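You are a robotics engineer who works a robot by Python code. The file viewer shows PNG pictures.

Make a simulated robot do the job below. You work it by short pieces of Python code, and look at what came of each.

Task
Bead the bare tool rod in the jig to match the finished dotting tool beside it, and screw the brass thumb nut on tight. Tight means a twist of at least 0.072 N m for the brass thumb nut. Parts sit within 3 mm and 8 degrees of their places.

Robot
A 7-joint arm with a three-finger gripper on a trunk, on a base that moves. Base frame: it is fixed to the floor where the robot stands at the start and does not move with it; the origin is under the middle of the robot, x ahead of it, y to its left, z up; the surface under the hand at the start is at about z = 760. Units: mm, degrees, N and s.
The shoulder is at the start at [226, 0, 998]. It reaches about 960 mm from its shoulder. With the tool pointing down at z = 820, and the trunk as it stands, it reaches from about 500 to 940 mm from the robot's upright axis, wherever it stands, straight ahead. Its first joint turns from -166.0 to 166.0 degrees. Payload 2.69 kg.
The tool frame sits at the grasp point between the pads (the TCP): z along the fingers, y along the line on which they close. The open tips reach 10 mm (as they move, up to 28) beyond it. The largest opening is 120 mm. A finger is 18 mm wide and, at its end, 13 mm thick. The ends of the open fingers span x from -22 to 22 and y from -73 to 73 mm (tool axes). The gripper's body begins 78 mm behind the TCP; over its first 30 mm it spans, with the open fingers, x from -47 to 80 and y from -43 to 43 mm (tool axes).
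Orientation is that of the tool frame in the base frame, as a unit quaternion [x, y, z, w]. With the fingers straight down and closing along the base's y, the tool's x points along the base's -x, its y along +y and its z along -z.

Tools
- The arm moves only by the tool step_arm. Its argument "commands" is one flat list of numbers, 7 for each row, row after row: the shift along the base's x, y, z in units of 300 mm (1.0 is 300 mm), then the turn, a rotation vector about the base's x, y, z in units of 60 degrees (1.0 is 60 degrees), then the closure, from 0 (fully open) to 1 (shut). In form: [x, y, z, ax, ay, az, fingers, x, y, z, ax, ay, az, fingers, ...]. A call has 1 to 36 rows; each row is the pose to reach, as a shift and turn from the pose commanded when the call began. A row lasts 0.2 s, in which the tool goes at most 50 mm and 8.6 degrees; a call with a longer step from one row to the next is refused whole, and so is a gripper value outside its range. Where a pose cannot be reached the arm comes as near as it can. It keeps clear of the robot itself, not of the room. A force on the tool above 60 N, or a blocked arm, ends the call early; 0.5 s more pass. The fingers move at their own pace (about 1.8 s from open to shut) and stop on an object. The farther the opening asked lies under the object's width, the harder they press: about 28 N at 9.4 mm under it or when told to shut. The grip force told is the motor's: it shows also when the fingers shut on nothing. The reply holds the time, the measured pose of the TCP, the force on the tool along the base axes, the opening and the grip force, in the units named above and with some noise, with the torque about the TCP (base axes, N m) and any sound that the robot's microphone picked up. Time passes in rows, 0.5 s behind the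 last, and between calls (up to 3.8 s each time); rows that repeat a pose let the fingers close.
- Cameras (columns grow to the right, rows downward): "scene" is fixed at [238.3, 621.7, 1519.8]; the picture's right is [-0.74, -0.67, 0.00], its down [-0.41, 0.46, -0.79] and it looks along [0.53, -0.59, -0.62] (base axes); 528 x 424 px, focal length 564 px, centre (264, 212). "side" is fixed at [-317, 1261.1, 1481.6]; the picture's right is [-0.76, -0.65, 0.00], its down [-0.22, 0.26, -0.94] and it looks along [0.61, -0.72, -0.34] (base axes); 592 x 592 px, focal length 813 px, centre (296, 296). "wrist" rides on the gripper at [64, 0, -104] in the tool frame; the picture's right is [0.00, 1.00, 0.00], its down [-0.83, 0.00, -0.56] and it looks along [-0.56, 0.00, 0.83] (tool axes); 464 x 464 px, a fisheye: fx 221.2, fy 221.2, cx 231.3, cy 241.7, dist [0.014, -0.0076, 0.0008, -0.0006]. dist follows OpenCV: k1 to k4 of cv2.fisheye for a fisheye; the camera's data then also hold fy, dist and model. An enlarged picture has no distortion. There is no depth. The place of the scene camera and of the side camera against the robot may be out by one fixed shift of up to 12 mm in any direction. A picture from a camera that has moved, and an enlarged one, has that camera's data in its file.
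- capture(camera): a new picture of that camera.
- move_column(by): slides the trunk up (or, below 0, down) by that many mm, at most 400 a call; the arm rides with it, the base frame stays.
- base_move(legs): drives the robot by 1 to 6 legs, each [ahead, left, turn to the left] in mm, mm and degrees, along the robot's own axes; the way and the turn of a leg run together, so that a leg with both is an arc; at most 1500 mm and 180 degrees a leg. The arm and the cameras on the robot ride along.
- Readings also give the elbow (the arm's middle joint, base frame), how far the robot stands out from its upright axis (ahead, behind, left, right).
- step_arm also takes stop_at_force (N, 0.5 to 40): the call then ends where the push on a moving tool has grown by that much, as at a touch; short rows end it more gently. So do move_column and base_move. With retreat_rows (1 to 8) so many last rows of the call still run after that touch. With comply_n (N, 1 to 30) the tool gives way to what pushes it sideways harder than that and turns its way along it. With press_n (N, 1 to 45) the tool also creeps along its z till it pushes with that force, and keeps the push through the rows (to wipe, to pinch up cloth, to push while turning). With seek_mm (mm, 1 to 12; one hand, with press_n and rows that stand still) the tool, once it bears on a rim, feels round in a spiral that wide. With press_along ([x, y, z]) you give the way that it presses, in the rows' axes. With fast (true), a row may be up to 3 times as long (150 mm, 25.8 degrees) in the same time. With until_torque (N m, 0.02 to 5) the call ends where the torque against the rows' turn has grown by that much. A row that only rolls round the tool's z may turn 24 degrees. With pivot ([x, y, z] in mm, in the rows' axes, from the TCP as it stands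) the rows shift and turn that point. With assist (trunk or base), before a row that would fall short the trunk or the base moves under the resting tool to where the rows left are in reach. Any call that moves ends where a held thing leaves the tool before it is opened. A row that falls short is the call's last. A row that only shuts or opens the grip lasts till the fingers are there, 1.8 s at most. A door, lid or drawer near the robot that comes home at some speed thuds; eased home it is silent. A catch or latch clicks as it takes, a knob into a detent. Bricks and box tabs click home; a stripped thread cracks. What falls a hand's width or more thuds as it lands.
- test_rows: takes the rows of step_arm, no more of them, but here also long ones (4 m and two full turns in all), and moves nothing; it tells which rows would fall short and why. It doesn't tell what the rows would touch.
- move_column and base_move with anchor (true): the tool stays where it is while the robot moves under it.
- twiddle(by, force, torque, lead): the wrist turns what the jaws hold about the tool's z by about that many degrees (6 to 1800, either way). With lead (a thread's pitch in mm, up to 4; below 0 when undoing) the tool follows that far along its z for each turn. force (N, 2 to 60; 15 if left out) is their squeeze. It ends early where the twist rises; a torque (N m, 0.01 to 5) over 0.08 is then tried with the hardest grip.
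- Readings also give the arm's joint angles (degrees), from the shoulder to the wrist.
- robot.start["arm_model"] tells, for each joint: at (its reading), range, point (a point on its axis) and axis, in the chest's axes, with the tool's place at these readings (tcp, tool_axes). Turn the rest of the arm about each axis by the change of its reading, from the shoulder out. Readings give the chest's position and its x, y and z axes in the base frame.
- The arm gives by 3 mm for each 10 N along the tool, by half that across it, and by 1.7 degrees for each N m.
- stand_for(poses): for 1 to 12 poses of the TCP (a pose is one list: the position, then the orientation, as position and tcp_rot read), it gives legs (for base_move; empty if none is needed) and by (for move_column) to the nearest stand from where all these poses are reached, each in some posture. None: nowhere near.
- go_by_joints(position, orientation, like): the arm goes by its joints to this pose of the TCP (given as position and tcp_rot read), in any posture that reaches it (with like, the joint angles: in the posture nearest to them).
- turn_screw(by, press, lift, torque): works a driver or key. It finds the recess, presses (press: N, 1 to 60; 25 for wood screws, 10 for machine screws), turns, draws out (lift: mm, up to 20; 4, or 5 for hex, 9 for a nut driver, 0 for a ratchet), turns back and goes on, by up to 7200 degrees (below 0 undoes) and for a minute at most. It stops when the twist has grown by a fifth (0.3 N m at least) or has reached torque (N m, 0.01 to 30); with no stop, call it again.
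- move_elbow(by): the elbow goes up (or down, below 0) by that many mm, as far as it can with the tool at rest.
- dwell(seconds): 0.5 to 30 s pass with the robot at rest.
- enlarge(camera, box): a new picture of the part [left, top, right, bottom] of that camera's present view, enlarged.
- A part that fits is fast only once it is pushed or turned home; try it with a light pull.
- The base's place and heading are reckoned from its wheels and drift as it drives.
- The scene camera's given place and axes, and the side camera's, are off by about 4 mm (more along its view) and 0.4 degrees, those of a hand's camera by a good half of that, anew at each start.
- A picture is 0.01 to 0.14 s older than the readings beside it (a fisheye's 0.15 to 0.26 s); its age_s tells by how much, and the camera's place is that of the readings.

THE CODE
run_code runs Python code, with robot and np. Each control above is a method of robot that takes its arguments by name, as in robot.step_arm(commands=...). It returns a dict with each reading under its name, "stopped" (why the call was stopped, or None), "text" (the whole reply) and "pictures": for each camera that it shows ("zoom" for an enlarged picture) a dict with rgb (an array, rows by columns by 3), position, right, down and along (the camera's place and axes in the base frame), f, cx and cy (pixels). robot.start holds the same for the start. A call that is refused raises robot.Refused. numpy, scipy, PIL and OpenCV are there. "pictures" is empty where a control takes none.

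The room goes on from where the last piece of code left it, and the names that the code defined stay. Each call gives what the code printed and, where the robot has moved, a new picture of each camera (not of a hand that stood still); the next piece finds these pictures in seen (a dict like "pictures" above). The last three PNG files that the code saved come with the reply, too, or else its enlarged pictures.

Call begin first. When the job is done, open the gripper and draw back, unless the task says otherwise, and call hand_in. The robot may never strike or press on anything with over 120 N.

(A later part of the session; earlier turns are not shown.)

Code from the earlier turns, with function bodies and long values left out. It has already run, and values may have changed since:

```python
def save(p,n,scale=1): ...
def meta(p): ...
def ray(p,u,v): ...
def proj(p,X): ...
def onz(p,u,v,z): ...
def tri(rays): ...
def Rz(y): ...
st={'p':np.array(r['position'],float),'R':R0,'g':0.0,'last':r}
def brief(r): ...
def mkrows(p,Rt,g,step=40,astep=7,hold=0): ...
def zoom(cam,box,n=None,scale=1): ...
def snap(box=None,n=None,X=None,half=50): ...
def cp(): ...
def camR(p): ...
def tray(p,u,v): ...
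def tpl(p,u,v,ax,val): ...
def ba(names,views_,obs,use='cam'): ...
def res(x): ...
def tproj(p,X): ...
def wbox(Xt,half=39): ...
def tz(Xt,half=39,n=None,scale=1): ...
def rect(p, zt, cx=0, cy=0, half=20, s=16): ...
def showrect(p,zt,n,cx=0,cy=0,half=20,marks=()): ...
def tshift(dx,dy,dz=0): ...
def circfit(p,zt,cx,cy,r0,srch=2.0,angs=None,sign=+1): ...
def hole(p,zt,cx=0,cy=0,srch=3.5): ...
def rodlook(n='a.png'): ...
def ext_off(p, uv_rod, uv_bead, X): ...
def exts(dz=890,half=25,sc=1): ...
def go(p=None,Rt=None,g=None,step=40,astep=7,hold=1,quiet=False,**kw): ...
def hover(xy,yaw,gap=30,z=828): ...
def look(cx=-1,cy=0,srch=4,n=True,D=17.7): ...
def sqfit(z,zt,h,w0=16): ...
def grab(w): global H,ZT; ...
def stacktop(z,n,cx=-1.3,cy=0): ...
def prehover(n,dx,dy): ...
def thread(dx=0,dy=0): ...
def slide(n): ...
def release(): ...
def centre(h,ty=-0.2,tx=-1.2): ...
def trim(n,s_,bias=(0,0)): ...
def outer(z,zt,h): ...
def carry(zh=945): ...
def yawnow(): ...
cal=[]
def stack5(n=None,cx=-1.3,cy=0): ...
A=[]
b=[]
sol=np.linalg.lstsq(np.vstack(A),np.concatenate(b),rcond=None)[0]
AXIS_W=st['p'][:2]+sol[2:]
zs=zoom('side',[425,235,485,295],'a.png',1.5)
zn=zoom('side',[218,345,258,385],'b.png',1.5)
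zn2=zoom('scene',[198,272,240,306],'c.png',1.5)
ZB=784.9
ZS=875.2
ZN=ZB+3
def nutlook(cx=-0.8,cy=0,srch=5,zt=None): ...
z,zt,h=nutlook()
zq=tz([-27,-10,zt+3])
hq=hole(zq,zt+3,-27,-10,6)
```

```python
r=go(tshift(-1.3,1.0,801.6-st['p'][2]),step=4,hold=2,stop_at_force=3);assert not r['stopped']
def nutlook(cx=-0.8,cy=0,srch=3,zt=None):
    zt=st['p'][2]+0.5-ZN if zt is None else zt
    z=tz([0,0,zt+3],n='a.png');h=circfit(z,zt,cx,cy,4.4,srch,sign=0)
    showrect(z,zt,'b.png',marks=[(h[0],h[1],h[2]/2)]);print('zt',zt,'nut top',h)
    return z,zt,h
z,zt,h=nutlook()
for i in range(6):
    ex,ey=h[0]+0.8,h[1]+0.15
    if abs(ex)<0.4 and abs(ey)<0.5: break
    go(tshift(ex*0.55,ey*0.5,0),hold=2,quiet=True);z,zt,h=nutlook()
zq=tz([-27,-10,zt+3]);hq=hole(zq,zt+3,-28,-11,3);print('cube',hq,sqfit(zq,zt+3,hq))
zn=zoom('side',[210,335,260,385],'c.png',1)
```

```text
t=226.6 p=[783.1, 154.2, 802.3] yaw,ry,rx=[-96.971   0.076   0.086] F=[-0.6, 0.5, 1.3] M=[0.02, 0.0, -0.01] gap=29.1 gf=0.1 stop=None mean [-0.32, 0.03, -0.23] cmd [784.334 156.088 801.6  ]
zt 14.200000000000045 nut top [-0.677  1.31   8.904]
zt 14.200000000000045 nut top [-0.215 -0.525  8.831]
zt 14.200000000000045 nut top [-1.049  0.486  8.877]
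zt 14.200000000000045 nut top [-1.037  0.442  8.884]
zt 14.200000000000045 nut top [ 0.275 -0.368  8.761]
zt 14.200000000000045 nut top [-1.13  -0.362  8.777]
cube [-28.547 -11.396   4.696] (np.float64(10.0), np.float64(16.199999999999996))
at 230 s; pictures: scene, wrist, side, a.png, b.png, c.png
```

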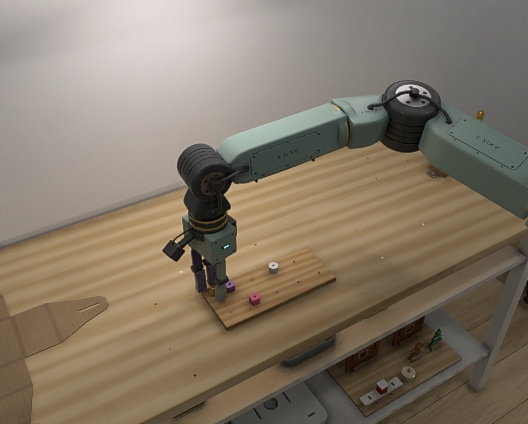

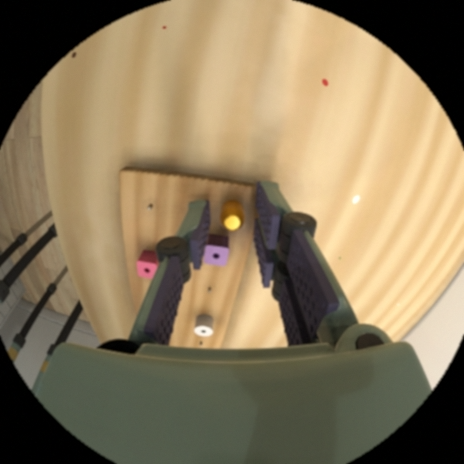

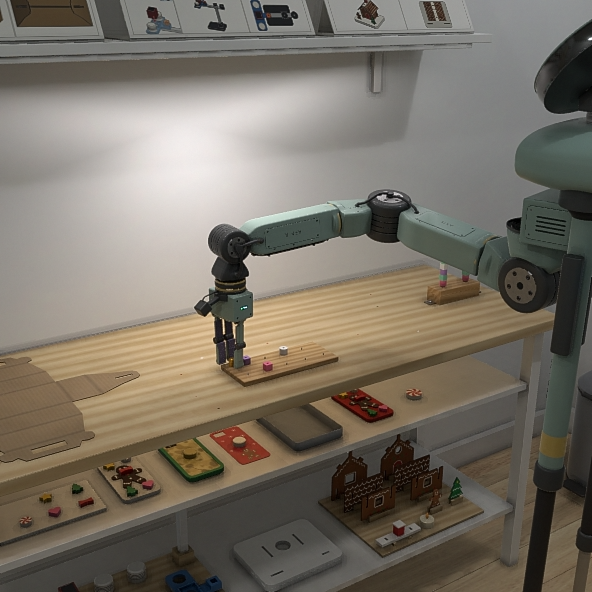

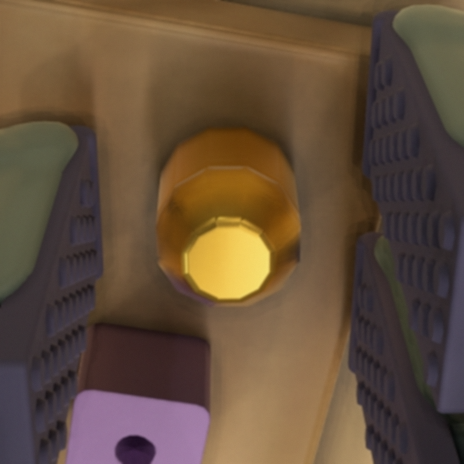

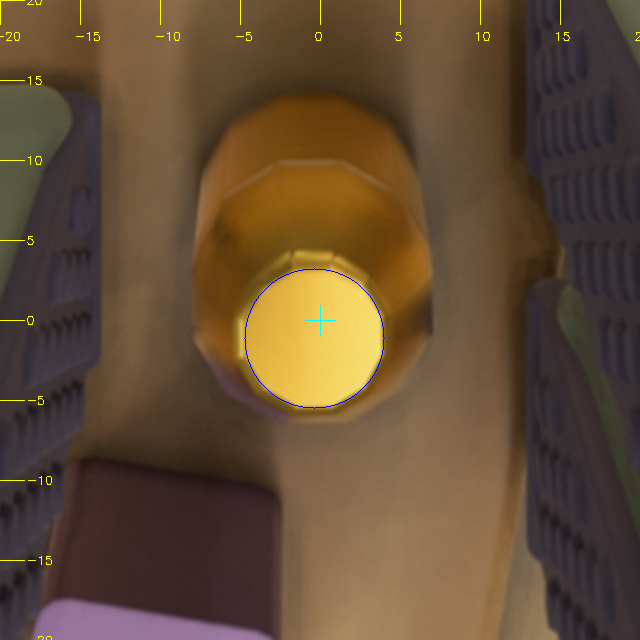

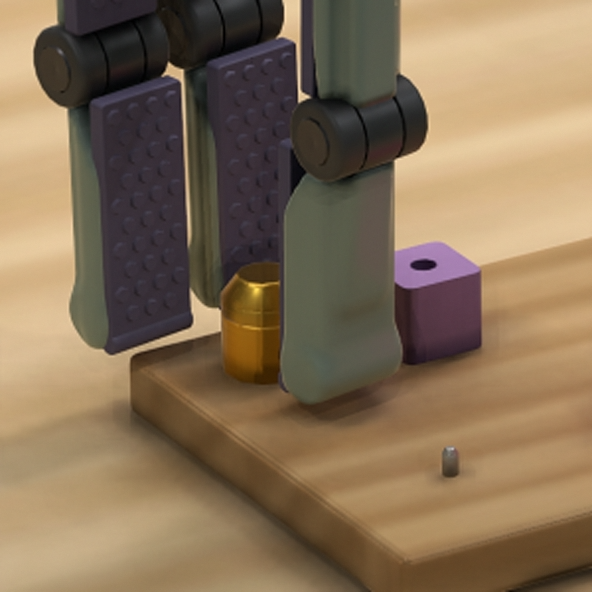

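```python
go(g=1-19/120,hold=1,quiet=True)
r=go(g=1-9/120,hold=3)
ZT=13.3
z,zt,h=nutlook(zt=ZT)
r=go(tshift(0,0,12),step=3,hold=1,stop_at_force=6);assert not r['stopped']
r=go(tshift(0,0,60),step=20,hold=2)
z,zt,H=nutlook(zt=ZT)
go([700,-100,965],-100,quiet=True,hold=0)
go([*AXIS_W,965],-107,hold=1,quiet=True)
r=go([*AXIS_W,945],step=10,hold=2)
z,zt,H=nutlook(zt=ZT)
def stackN():
    zt=st['p'][2]+0.5-ZS
    z=tz([0,0,(zt+ZT)/2],n='a.png',scale=2)
    o=circfit(z,zt,-0.8,0,9.0,3,sign=0,angs=np.arange(-100,101,4));print('stack',o,'nut',H,'diff',(o-H)[:2])
    return z,o
z,o=stackN()
zs,zc=exts(892,20)
```

```text
t=232.3 p=[784.4, 156.8, 803.8] yaw,ry,rx=[-96.971   0.076   0.086] F=[0.1, -0.1, 0.2] M=[0.01, 0.04, 0.0] gap=15.0 gf=16.2 stop=None mean [0.24, 0.16, 0.22] cmd [785.46  156.668 801.6  ]
zt 13.3 nut top [-0.747  0.509  8.71 ]
t=233.5 p=[784.0, 155.5, 814.4] yaw,ry,rx=[-96.971   0.076   0.086] F=[0.0, -0.7, -0.1] M=[-0.01, 0.01, -0.02] gap=15.0 gf=17.0 stop=None mean None cmd [785.46  156.668 813.6  ]
t=234.6 p=[784.3, 155.7, 876.1] yaw,ry,rx=[-96.809  -0.01    0.162] F=[-0.3, -0.2, -0.1] M=[-0.03, 0.02, 0.02] gap=15.0 gf=16.8 stop=None mean [-0.19, 0.21, -0.1] cmd [785.46  156.668 873.6  ]
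zt 13.3 nut top [-0.761  0.518  8.737]
t=240.4 p=[674.3, -510.2, 945.1] yaw,ry,rx=[-106.42     0.184   -0.137] F=[-0.2, 0.9, -0.7] M=[0.01, 0.01, -0.02] gap=15.0 gf=16.8 stop=None mean [0.29, -0.17, -0.42] cmd [ 674.27  -508.244  945.   ]
zt 13.3 nut top [0.395 0.392 8.869]
stack [ 0.055 -0.092 18.156] nut [0.395 0.392 8.869] diff [-0.34  -0.484]
at 240 s; pictures: scene, wrist, side, a.png, b.png, c.png
```

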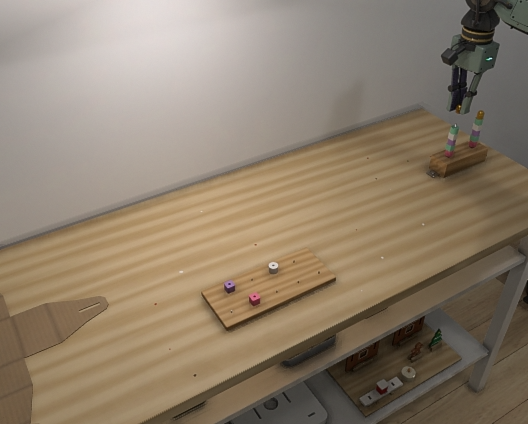

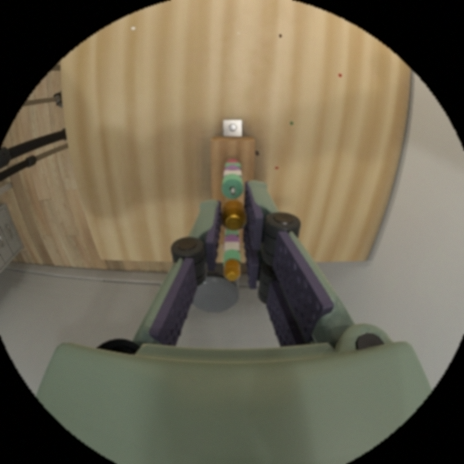

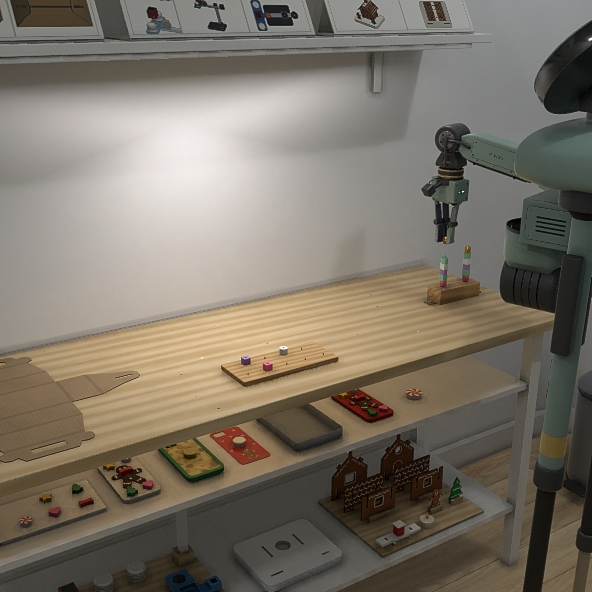

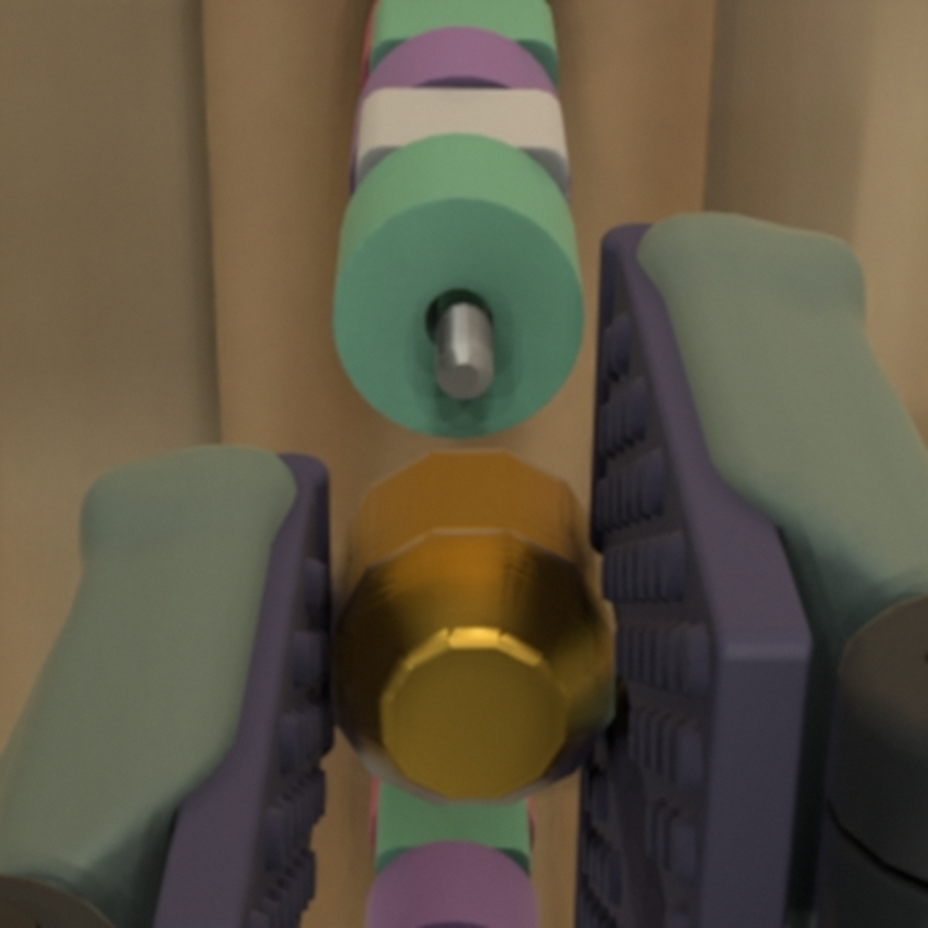

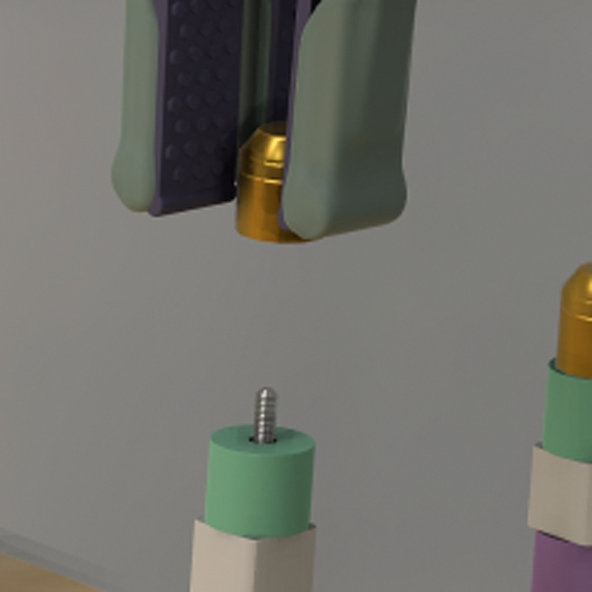

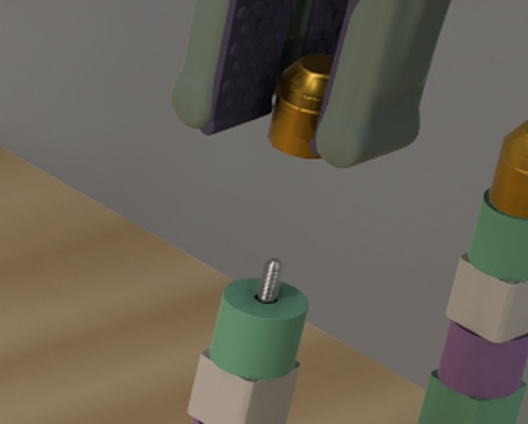

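```python
print('nut top',tpl(z,473/2,724/2,2,ZT),'nut bottom front',tpl(z,472/2,451/2,2,ZT+18),'seam',tpl(z,473/2,531/2,2,ZT+7.2),'tip',tpl(z,464/2,378/2,2,945.5-884.6))
H=np.array([-0.76,0.52,8.7])
znut=z
r=go(tshift(0.5,-0.1,920-st['p'][2]),step=6,hold=2,stop_at_force=3)
def stackN():
    zt=st['p'][2]+0.5-ZS
    z=tz([0,0,(zt+ZT)/2],n='a.png',scale=2)
    o=circfit(z,zt,-0.8,0,9.0,3,sign=0,angs=np.arange(-70,71,4));print('stack',o,'nut',H,'diff',(o-H)[:2])
    return z,o
z,o=stackN()
zs,zc=exts(882,15,1.5)
```

```text
nut top [-1.047  0.51  13.3  ] nut bottom front [ 6.805  0.55  31.3  ] seam [ 6.798  0.497 20.5  ] tip [-0.415  0.369 60.9  ]
t=242.0 p=[673.0, -508.6, 920.6] yaw,ry,rx=[-106.42     0.184   -0.137] F=[0.1, -1.4, -1.1] M=[-0.03, -0.01, -0.02] gap=15.0 gf=16.5 stop=None mean [-0.08, -0.22, -0.32] cmd [ 674.32  -507.736  920.   ]
stack [-1.48   1.073 18.004] nut [-0.76  0.52  8.7 ] diff [-0.72   0.553]
at 242 s; pictures: scene, wrist, side, a.png, b.png, c.png
```

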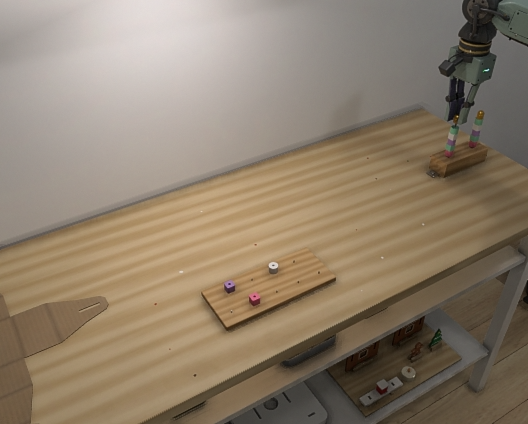

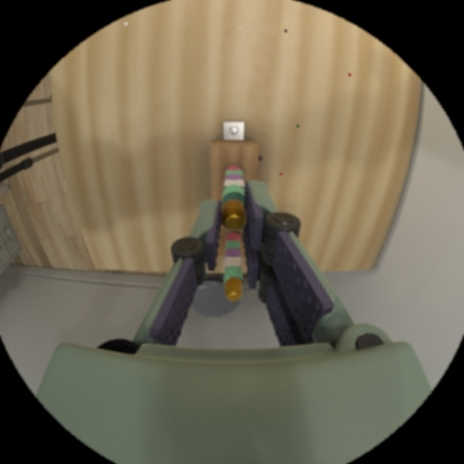

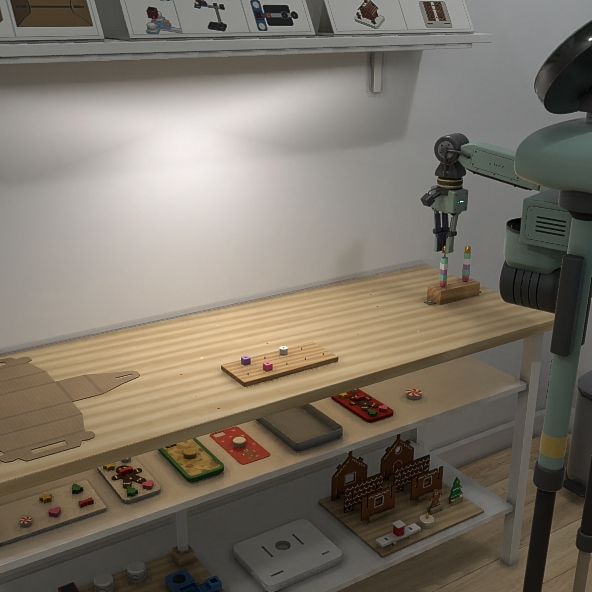

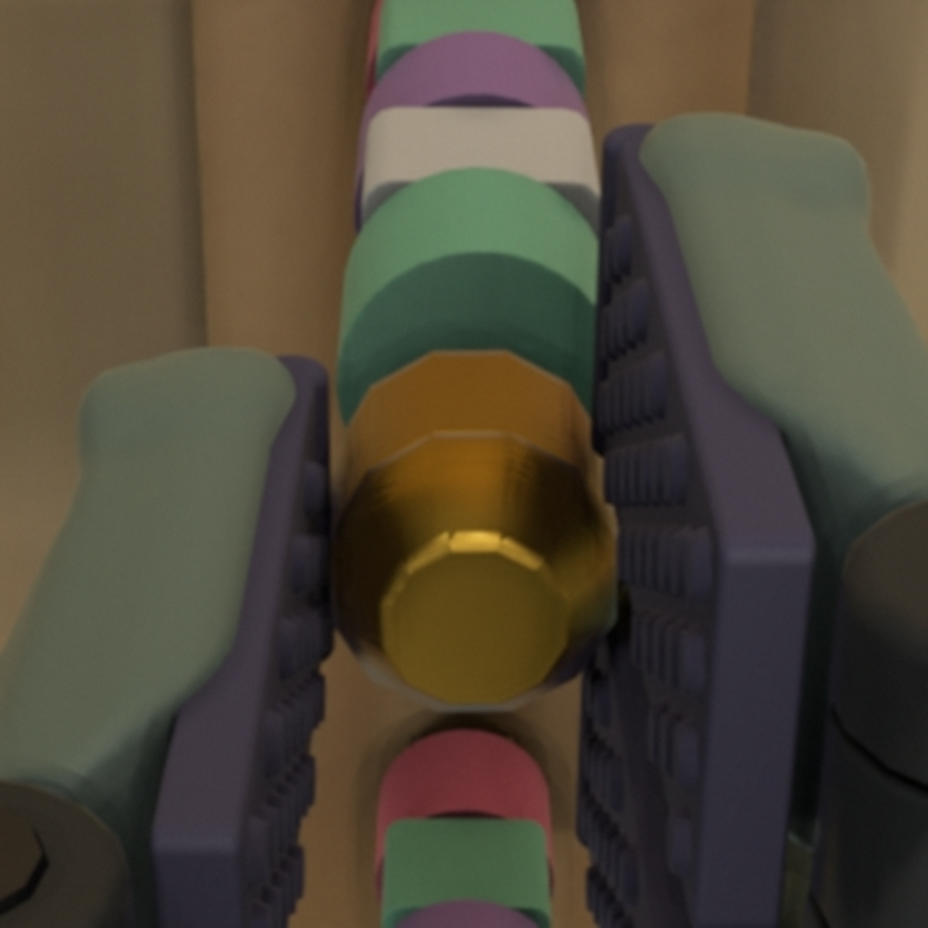

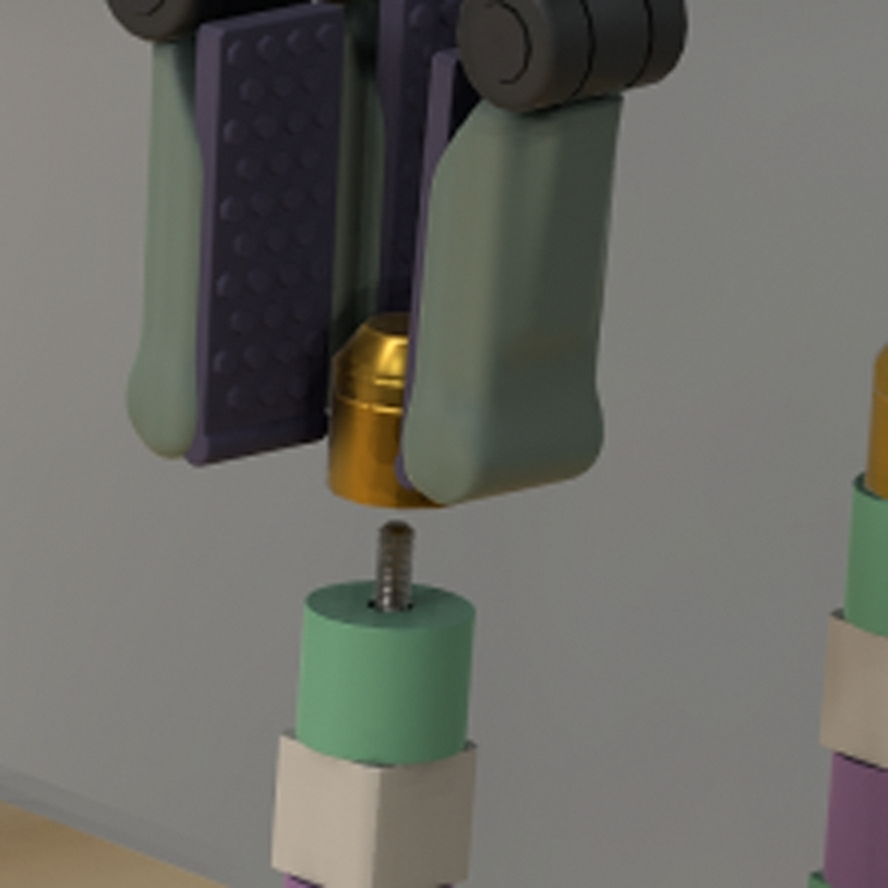

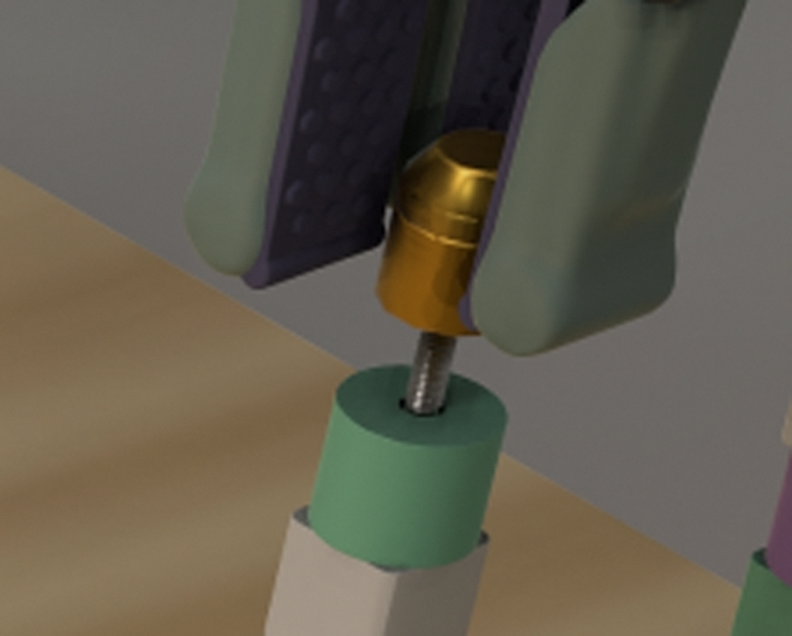

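```python
H=np.array([-0.9,0.52,8.7]);RB=np.array([-0.35,0.4])
for i in range(8):
    d=(o-H)[:2]+RB
    if np.abs(d).max()<0.4: break
    go(tshift(d[0]*0.5,d[1]*0.45,0),hold=2,quiet=True);z,o=stackN()
print('left',(o-H)[:2]+RB)
r=go(tshift(0,0,-11),step=0.6,hold=3,stop_at_force=2.5)
z,o=stackN()
zs,zc=exts(882,15,1.5)
```

```text
stack [-0.708 -0.064 17.764] nut [-0.9   0.52  8.7 ] diff [ 0.192 -0.584]
left [-0.158 -0.184]
t=247.3 p=[673.5, -508.0, 911.4] yaw,ry,rx=[-106.42     0.115   -0.229] F=[0.0, -0.1, 0.0] M=[0.02, 0.01, 0.02] gap=15.0 gf=16.5 stop=None mean [-0.22, 0.07, -0.32] cmd [ 674.595 -508.306  909.   ]
stack [-0.811  0.055 18.174] nut [-0.9   0.52  8.7 ] diff [ 0.089 -0.465]
at 247 s; pictures: scene, wrist, side, a.png, b.png, c.png
```

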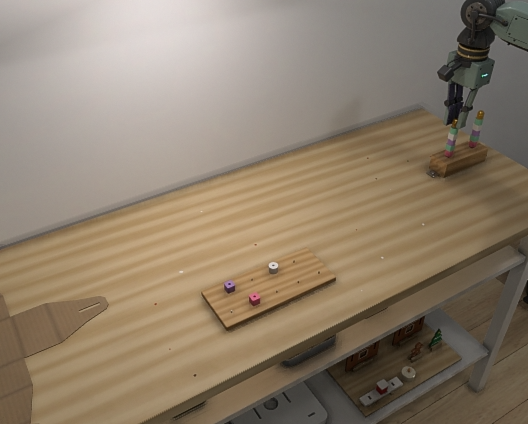

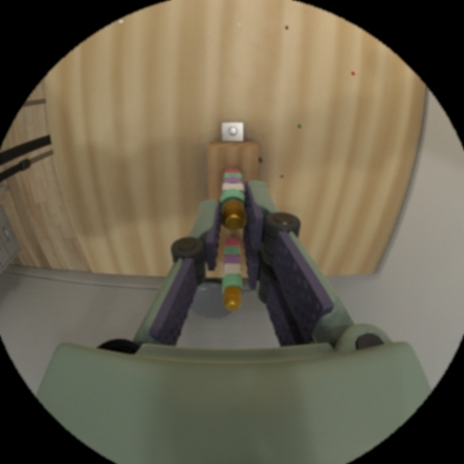

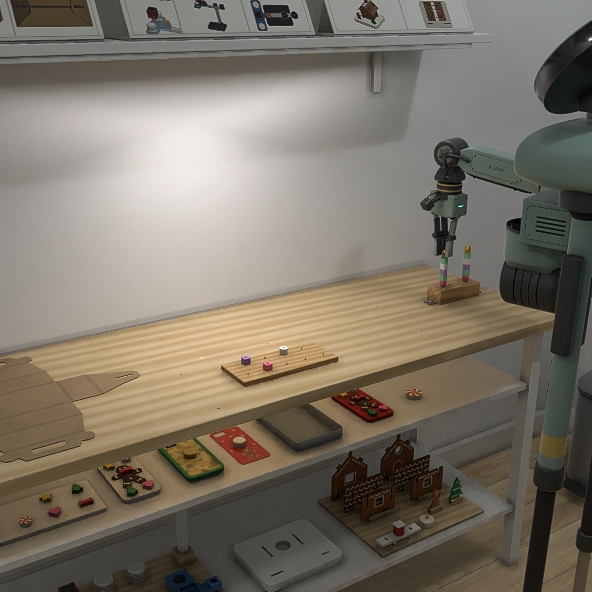

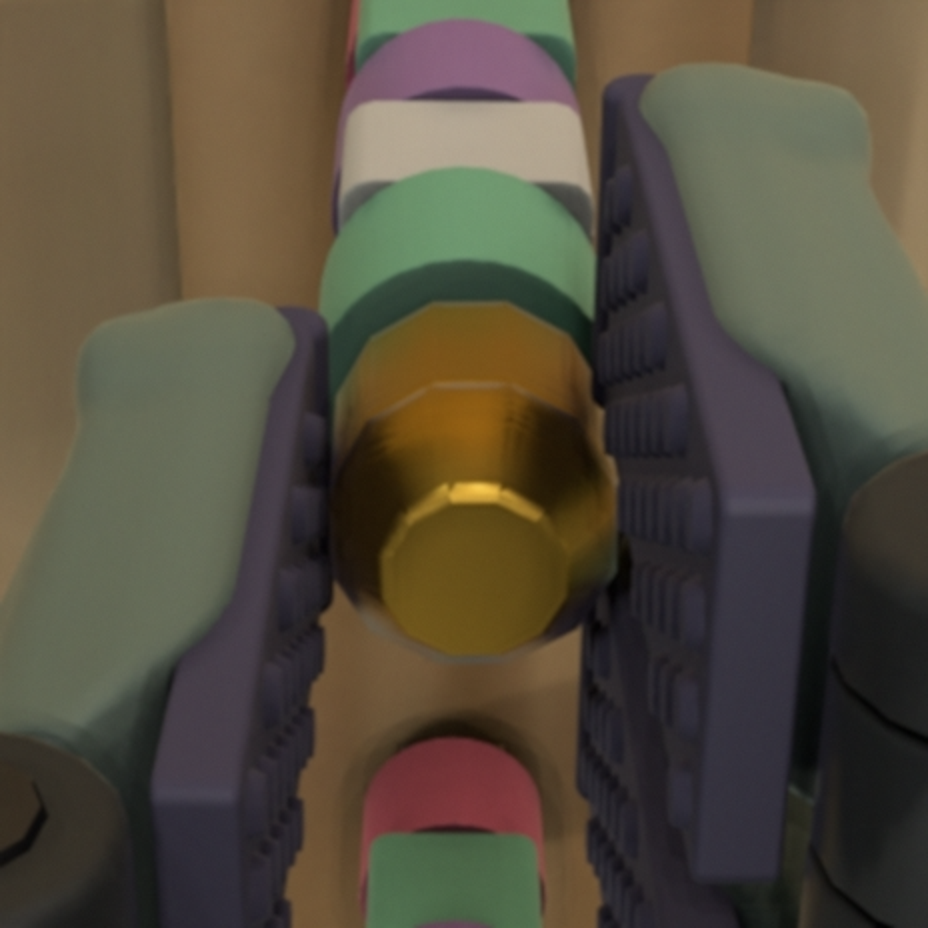

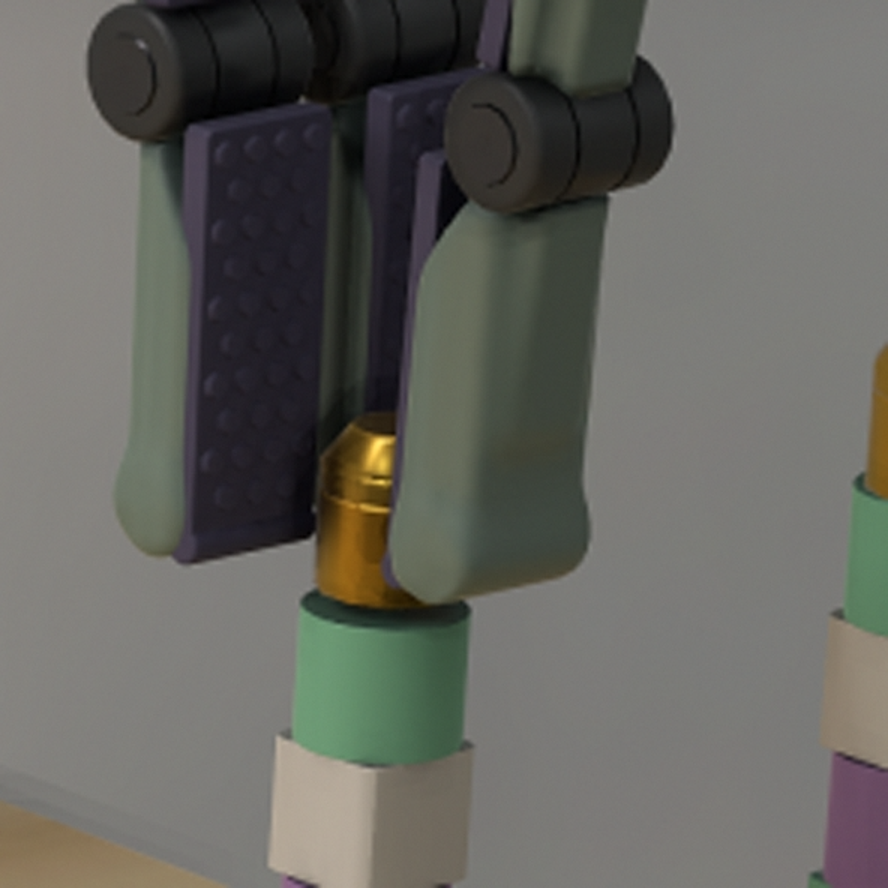

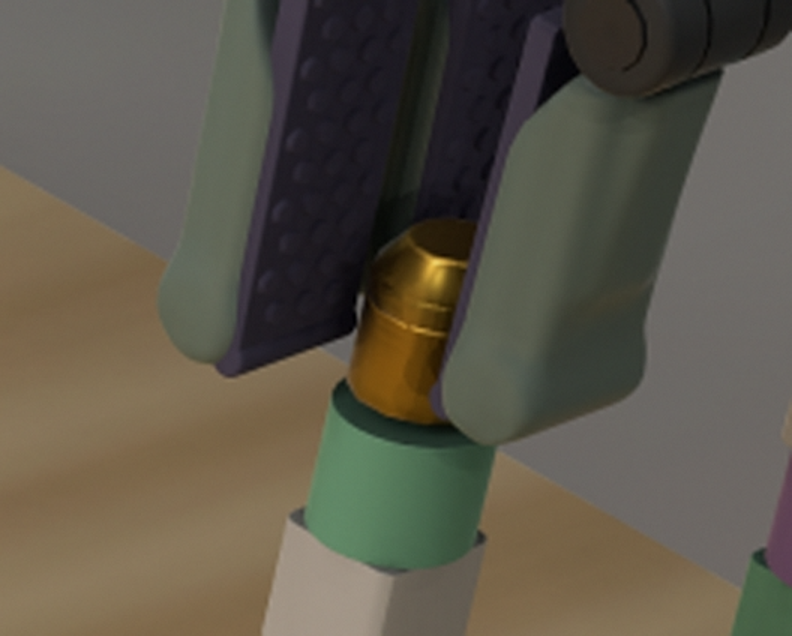

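```python
r=go(tshift(0,0,-3),step=0.25,hold=3,stop_at_force=2.0)
print(r['text'])
print(robot.dwell(seconds=1.0)['text'])
z,o=stackN()
zs,zc=exts(882,15,1.5)
```

```text
t=248.6 p=[673.7, -509.2, 908.8] yaw,ry,rx=[-106.42     0.115   -0.229] F=[0.5, 0.2, 0.9] M=[0.01, -0.02, 0.01] gap=15.0 gf=16.5 stop=stopped in row 4: the force on the tool changed by as much as was asked; the commanded pose now lies on the row's line, as far along as the tool got mean None cmd [ 674.595 -508.306  907.5  ]
clock: 248.6
position: [673.7, -509.2, 908.8]
tcp_rot: [0.801, 0.599, -0.002, 0.001]
force: [0.5, 0.2, 0.9]
moment: [0.01, -0.02, 0.01]
finger_gap: 15.0
gripper_force: 16.5
joint angles: [88.5, 102.9, -81.0, 90.3, -77.1, 98.8, -69.6]
elbow: [317.7, -497.4, 1083.7]
joints allow a turn about the tool's z of: [130.0, -100.0]
trunk travel left (down, up): [-574.0, 39.0]
robot x, y, heading: [46.0, -152.2, -0.1]
stands out: [674.0, 306.0, 306.0, 430.0]
chest position: [172.4, -149.9, 997.5]
chest axes: [[1.0, 0.0016, 0.0], [-0.0016, 1.0, 0.0], [0.0, 0.0, 1.0]]
stopped in row 4: the force on the tool changed by as much as was asked; the commanded pose now lies on the row's line, as far along as the tool got
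clock: 249.6
position: [673.7, -509.2, 908.8]
tcp_rot: [0.801, 0.599, -0.002, 0.001]
force: [1.1, -0.3, -0.9]
mean force: [0.27, 0.12, -0.04]
moment: [0.02, -0.02, 0.02]
finger_gap: 15.0
gripper_force: 16.4
joint angles: [88.5, 102.9, -81.0, 90.3, -77.1, 98.8, -69.6]
elbow: [317.7, -497.4, 1083.7]
trunk travel left (down, up): [-574.0, 39.0]
robot x, y, heading: [46.0, -152.2, -0.1]
stands out: [674.0, 306.0, 306.0, 430.0]
chest position: [172.4, -149.9, 997.5]
chest axes: [[1.0, 0.0016, 0.0], [-0.0016, 1.0, 0.0], [0.0, 0.0, 1.0]]
stack [-0.     0.083 17.836] nut [-0.9   0.52  8.7 ] diff [ 0.9   -0.437]
at 250 s; pictures: scene, wrist, side, a.png, b.png, c.png
```

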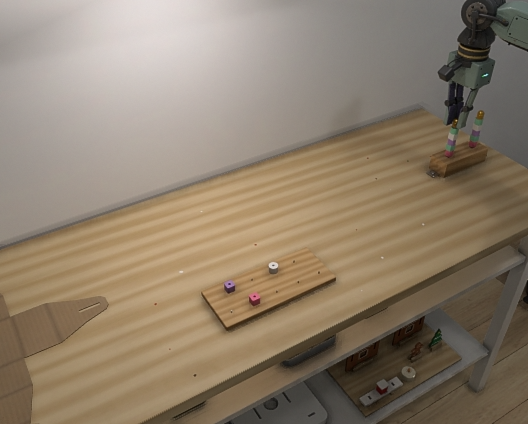

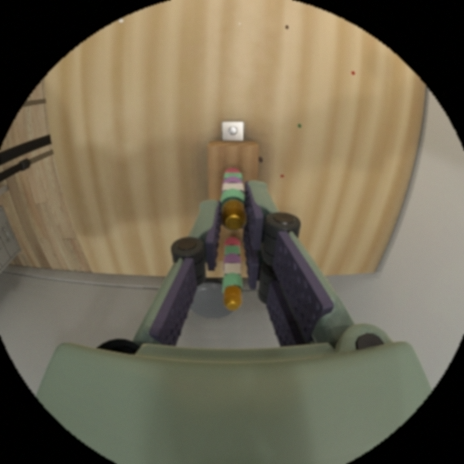

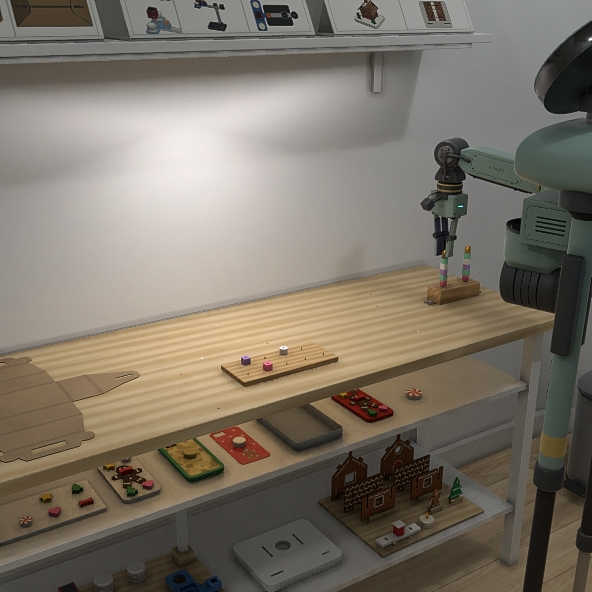

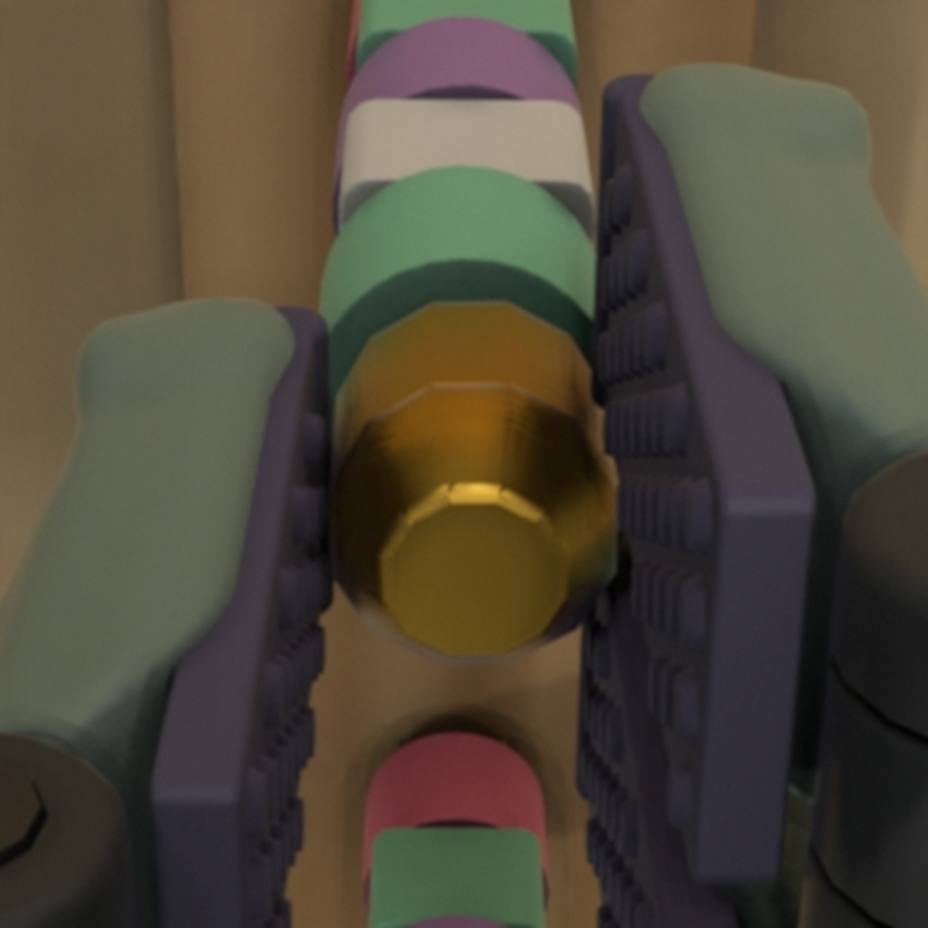

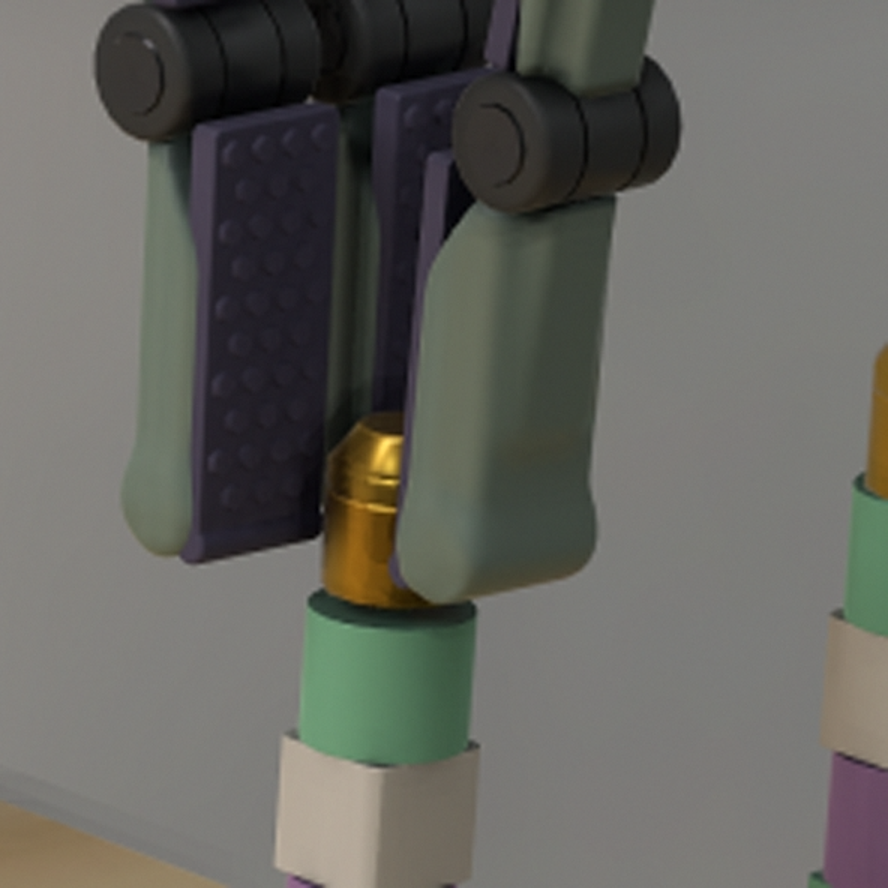

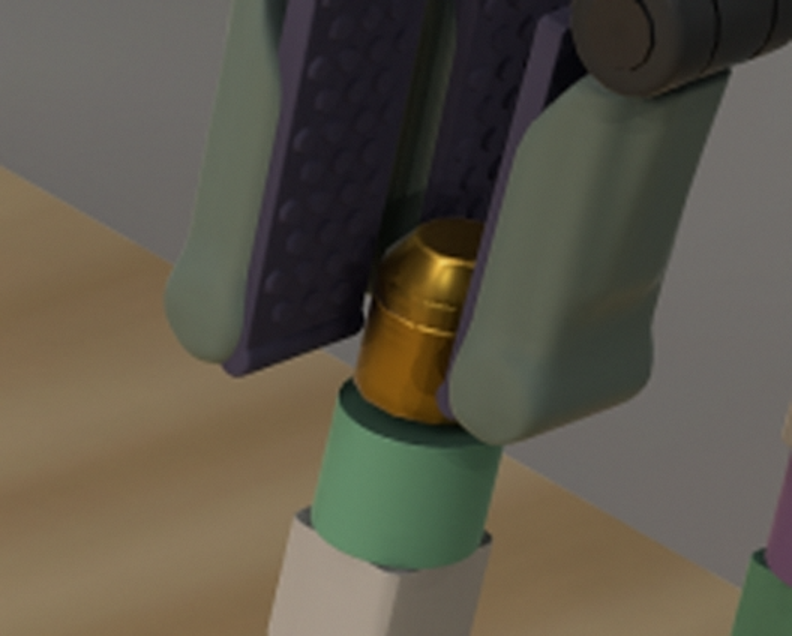

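```python
st['p'][2]=908.8
def roll(deg,n,**kw):
    rows=[[0,0,0,0,0,-deg*(i+1)/n/60,st['g']] for i in range(n)]
    rows=[[0,0,0,0,0,0,st['g']]]*3+rows+[rows[-1]]*2
    r=robot.step_arm(commands=[float(x) for row in rows for x in row],**kw);st['last']=r
    print(r['text']);return r
r=roll(180,18,press_n=2.5,until_torque=0.08)
zs,zc=exts(882,15,1.5)
z=tz([0,0,22],n='a.png',scale=2)
```

```text
clock: 255.0
position: [673.2, -508.6, 910.6]
tcp_rot: [0.747, -0.665, -0.002, -0.004]
force: [0.4, -0.4, 3.1]
moment: [-0.01, 0.03, -0.02]
finger_gap: 15.0
gripper_force: 16.7
joint angles: [89.3, 115.1, -93.2, 90.1, -64.4, 86.9, 82.9]
elbow: [315.0, -476.8, 1148.7]
joints allow a turn about the tool's z of: [0.0, -260.0]
the upper arm leant on something, up to 83 N
trunk travel left (down, up): [-574.0, 39.0]
robot x, y, heading: [46.0, -152.2, -0.1]
stands out: [671.0, 306.0, 306.0, 448.0]
chest position: [172.4, -149.8, 997.5]
chest axes: [[1.0, 0.0016, 0.0001], [-0.0016, 1.0, -0.0001], [-0.0001, 0.0001, 1.0]]
hardest press of base, trunk or arm so far: 82 N
stops so far: 1
stopped in row 21: the arm was blocked (upper arm on the robot's body); the commanded pose is now the measured one
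at 255 s; hardest press of base, trunk or arm so far: 82 N; pictures: scene, wrist, side, b.png, c.png, a.png
```

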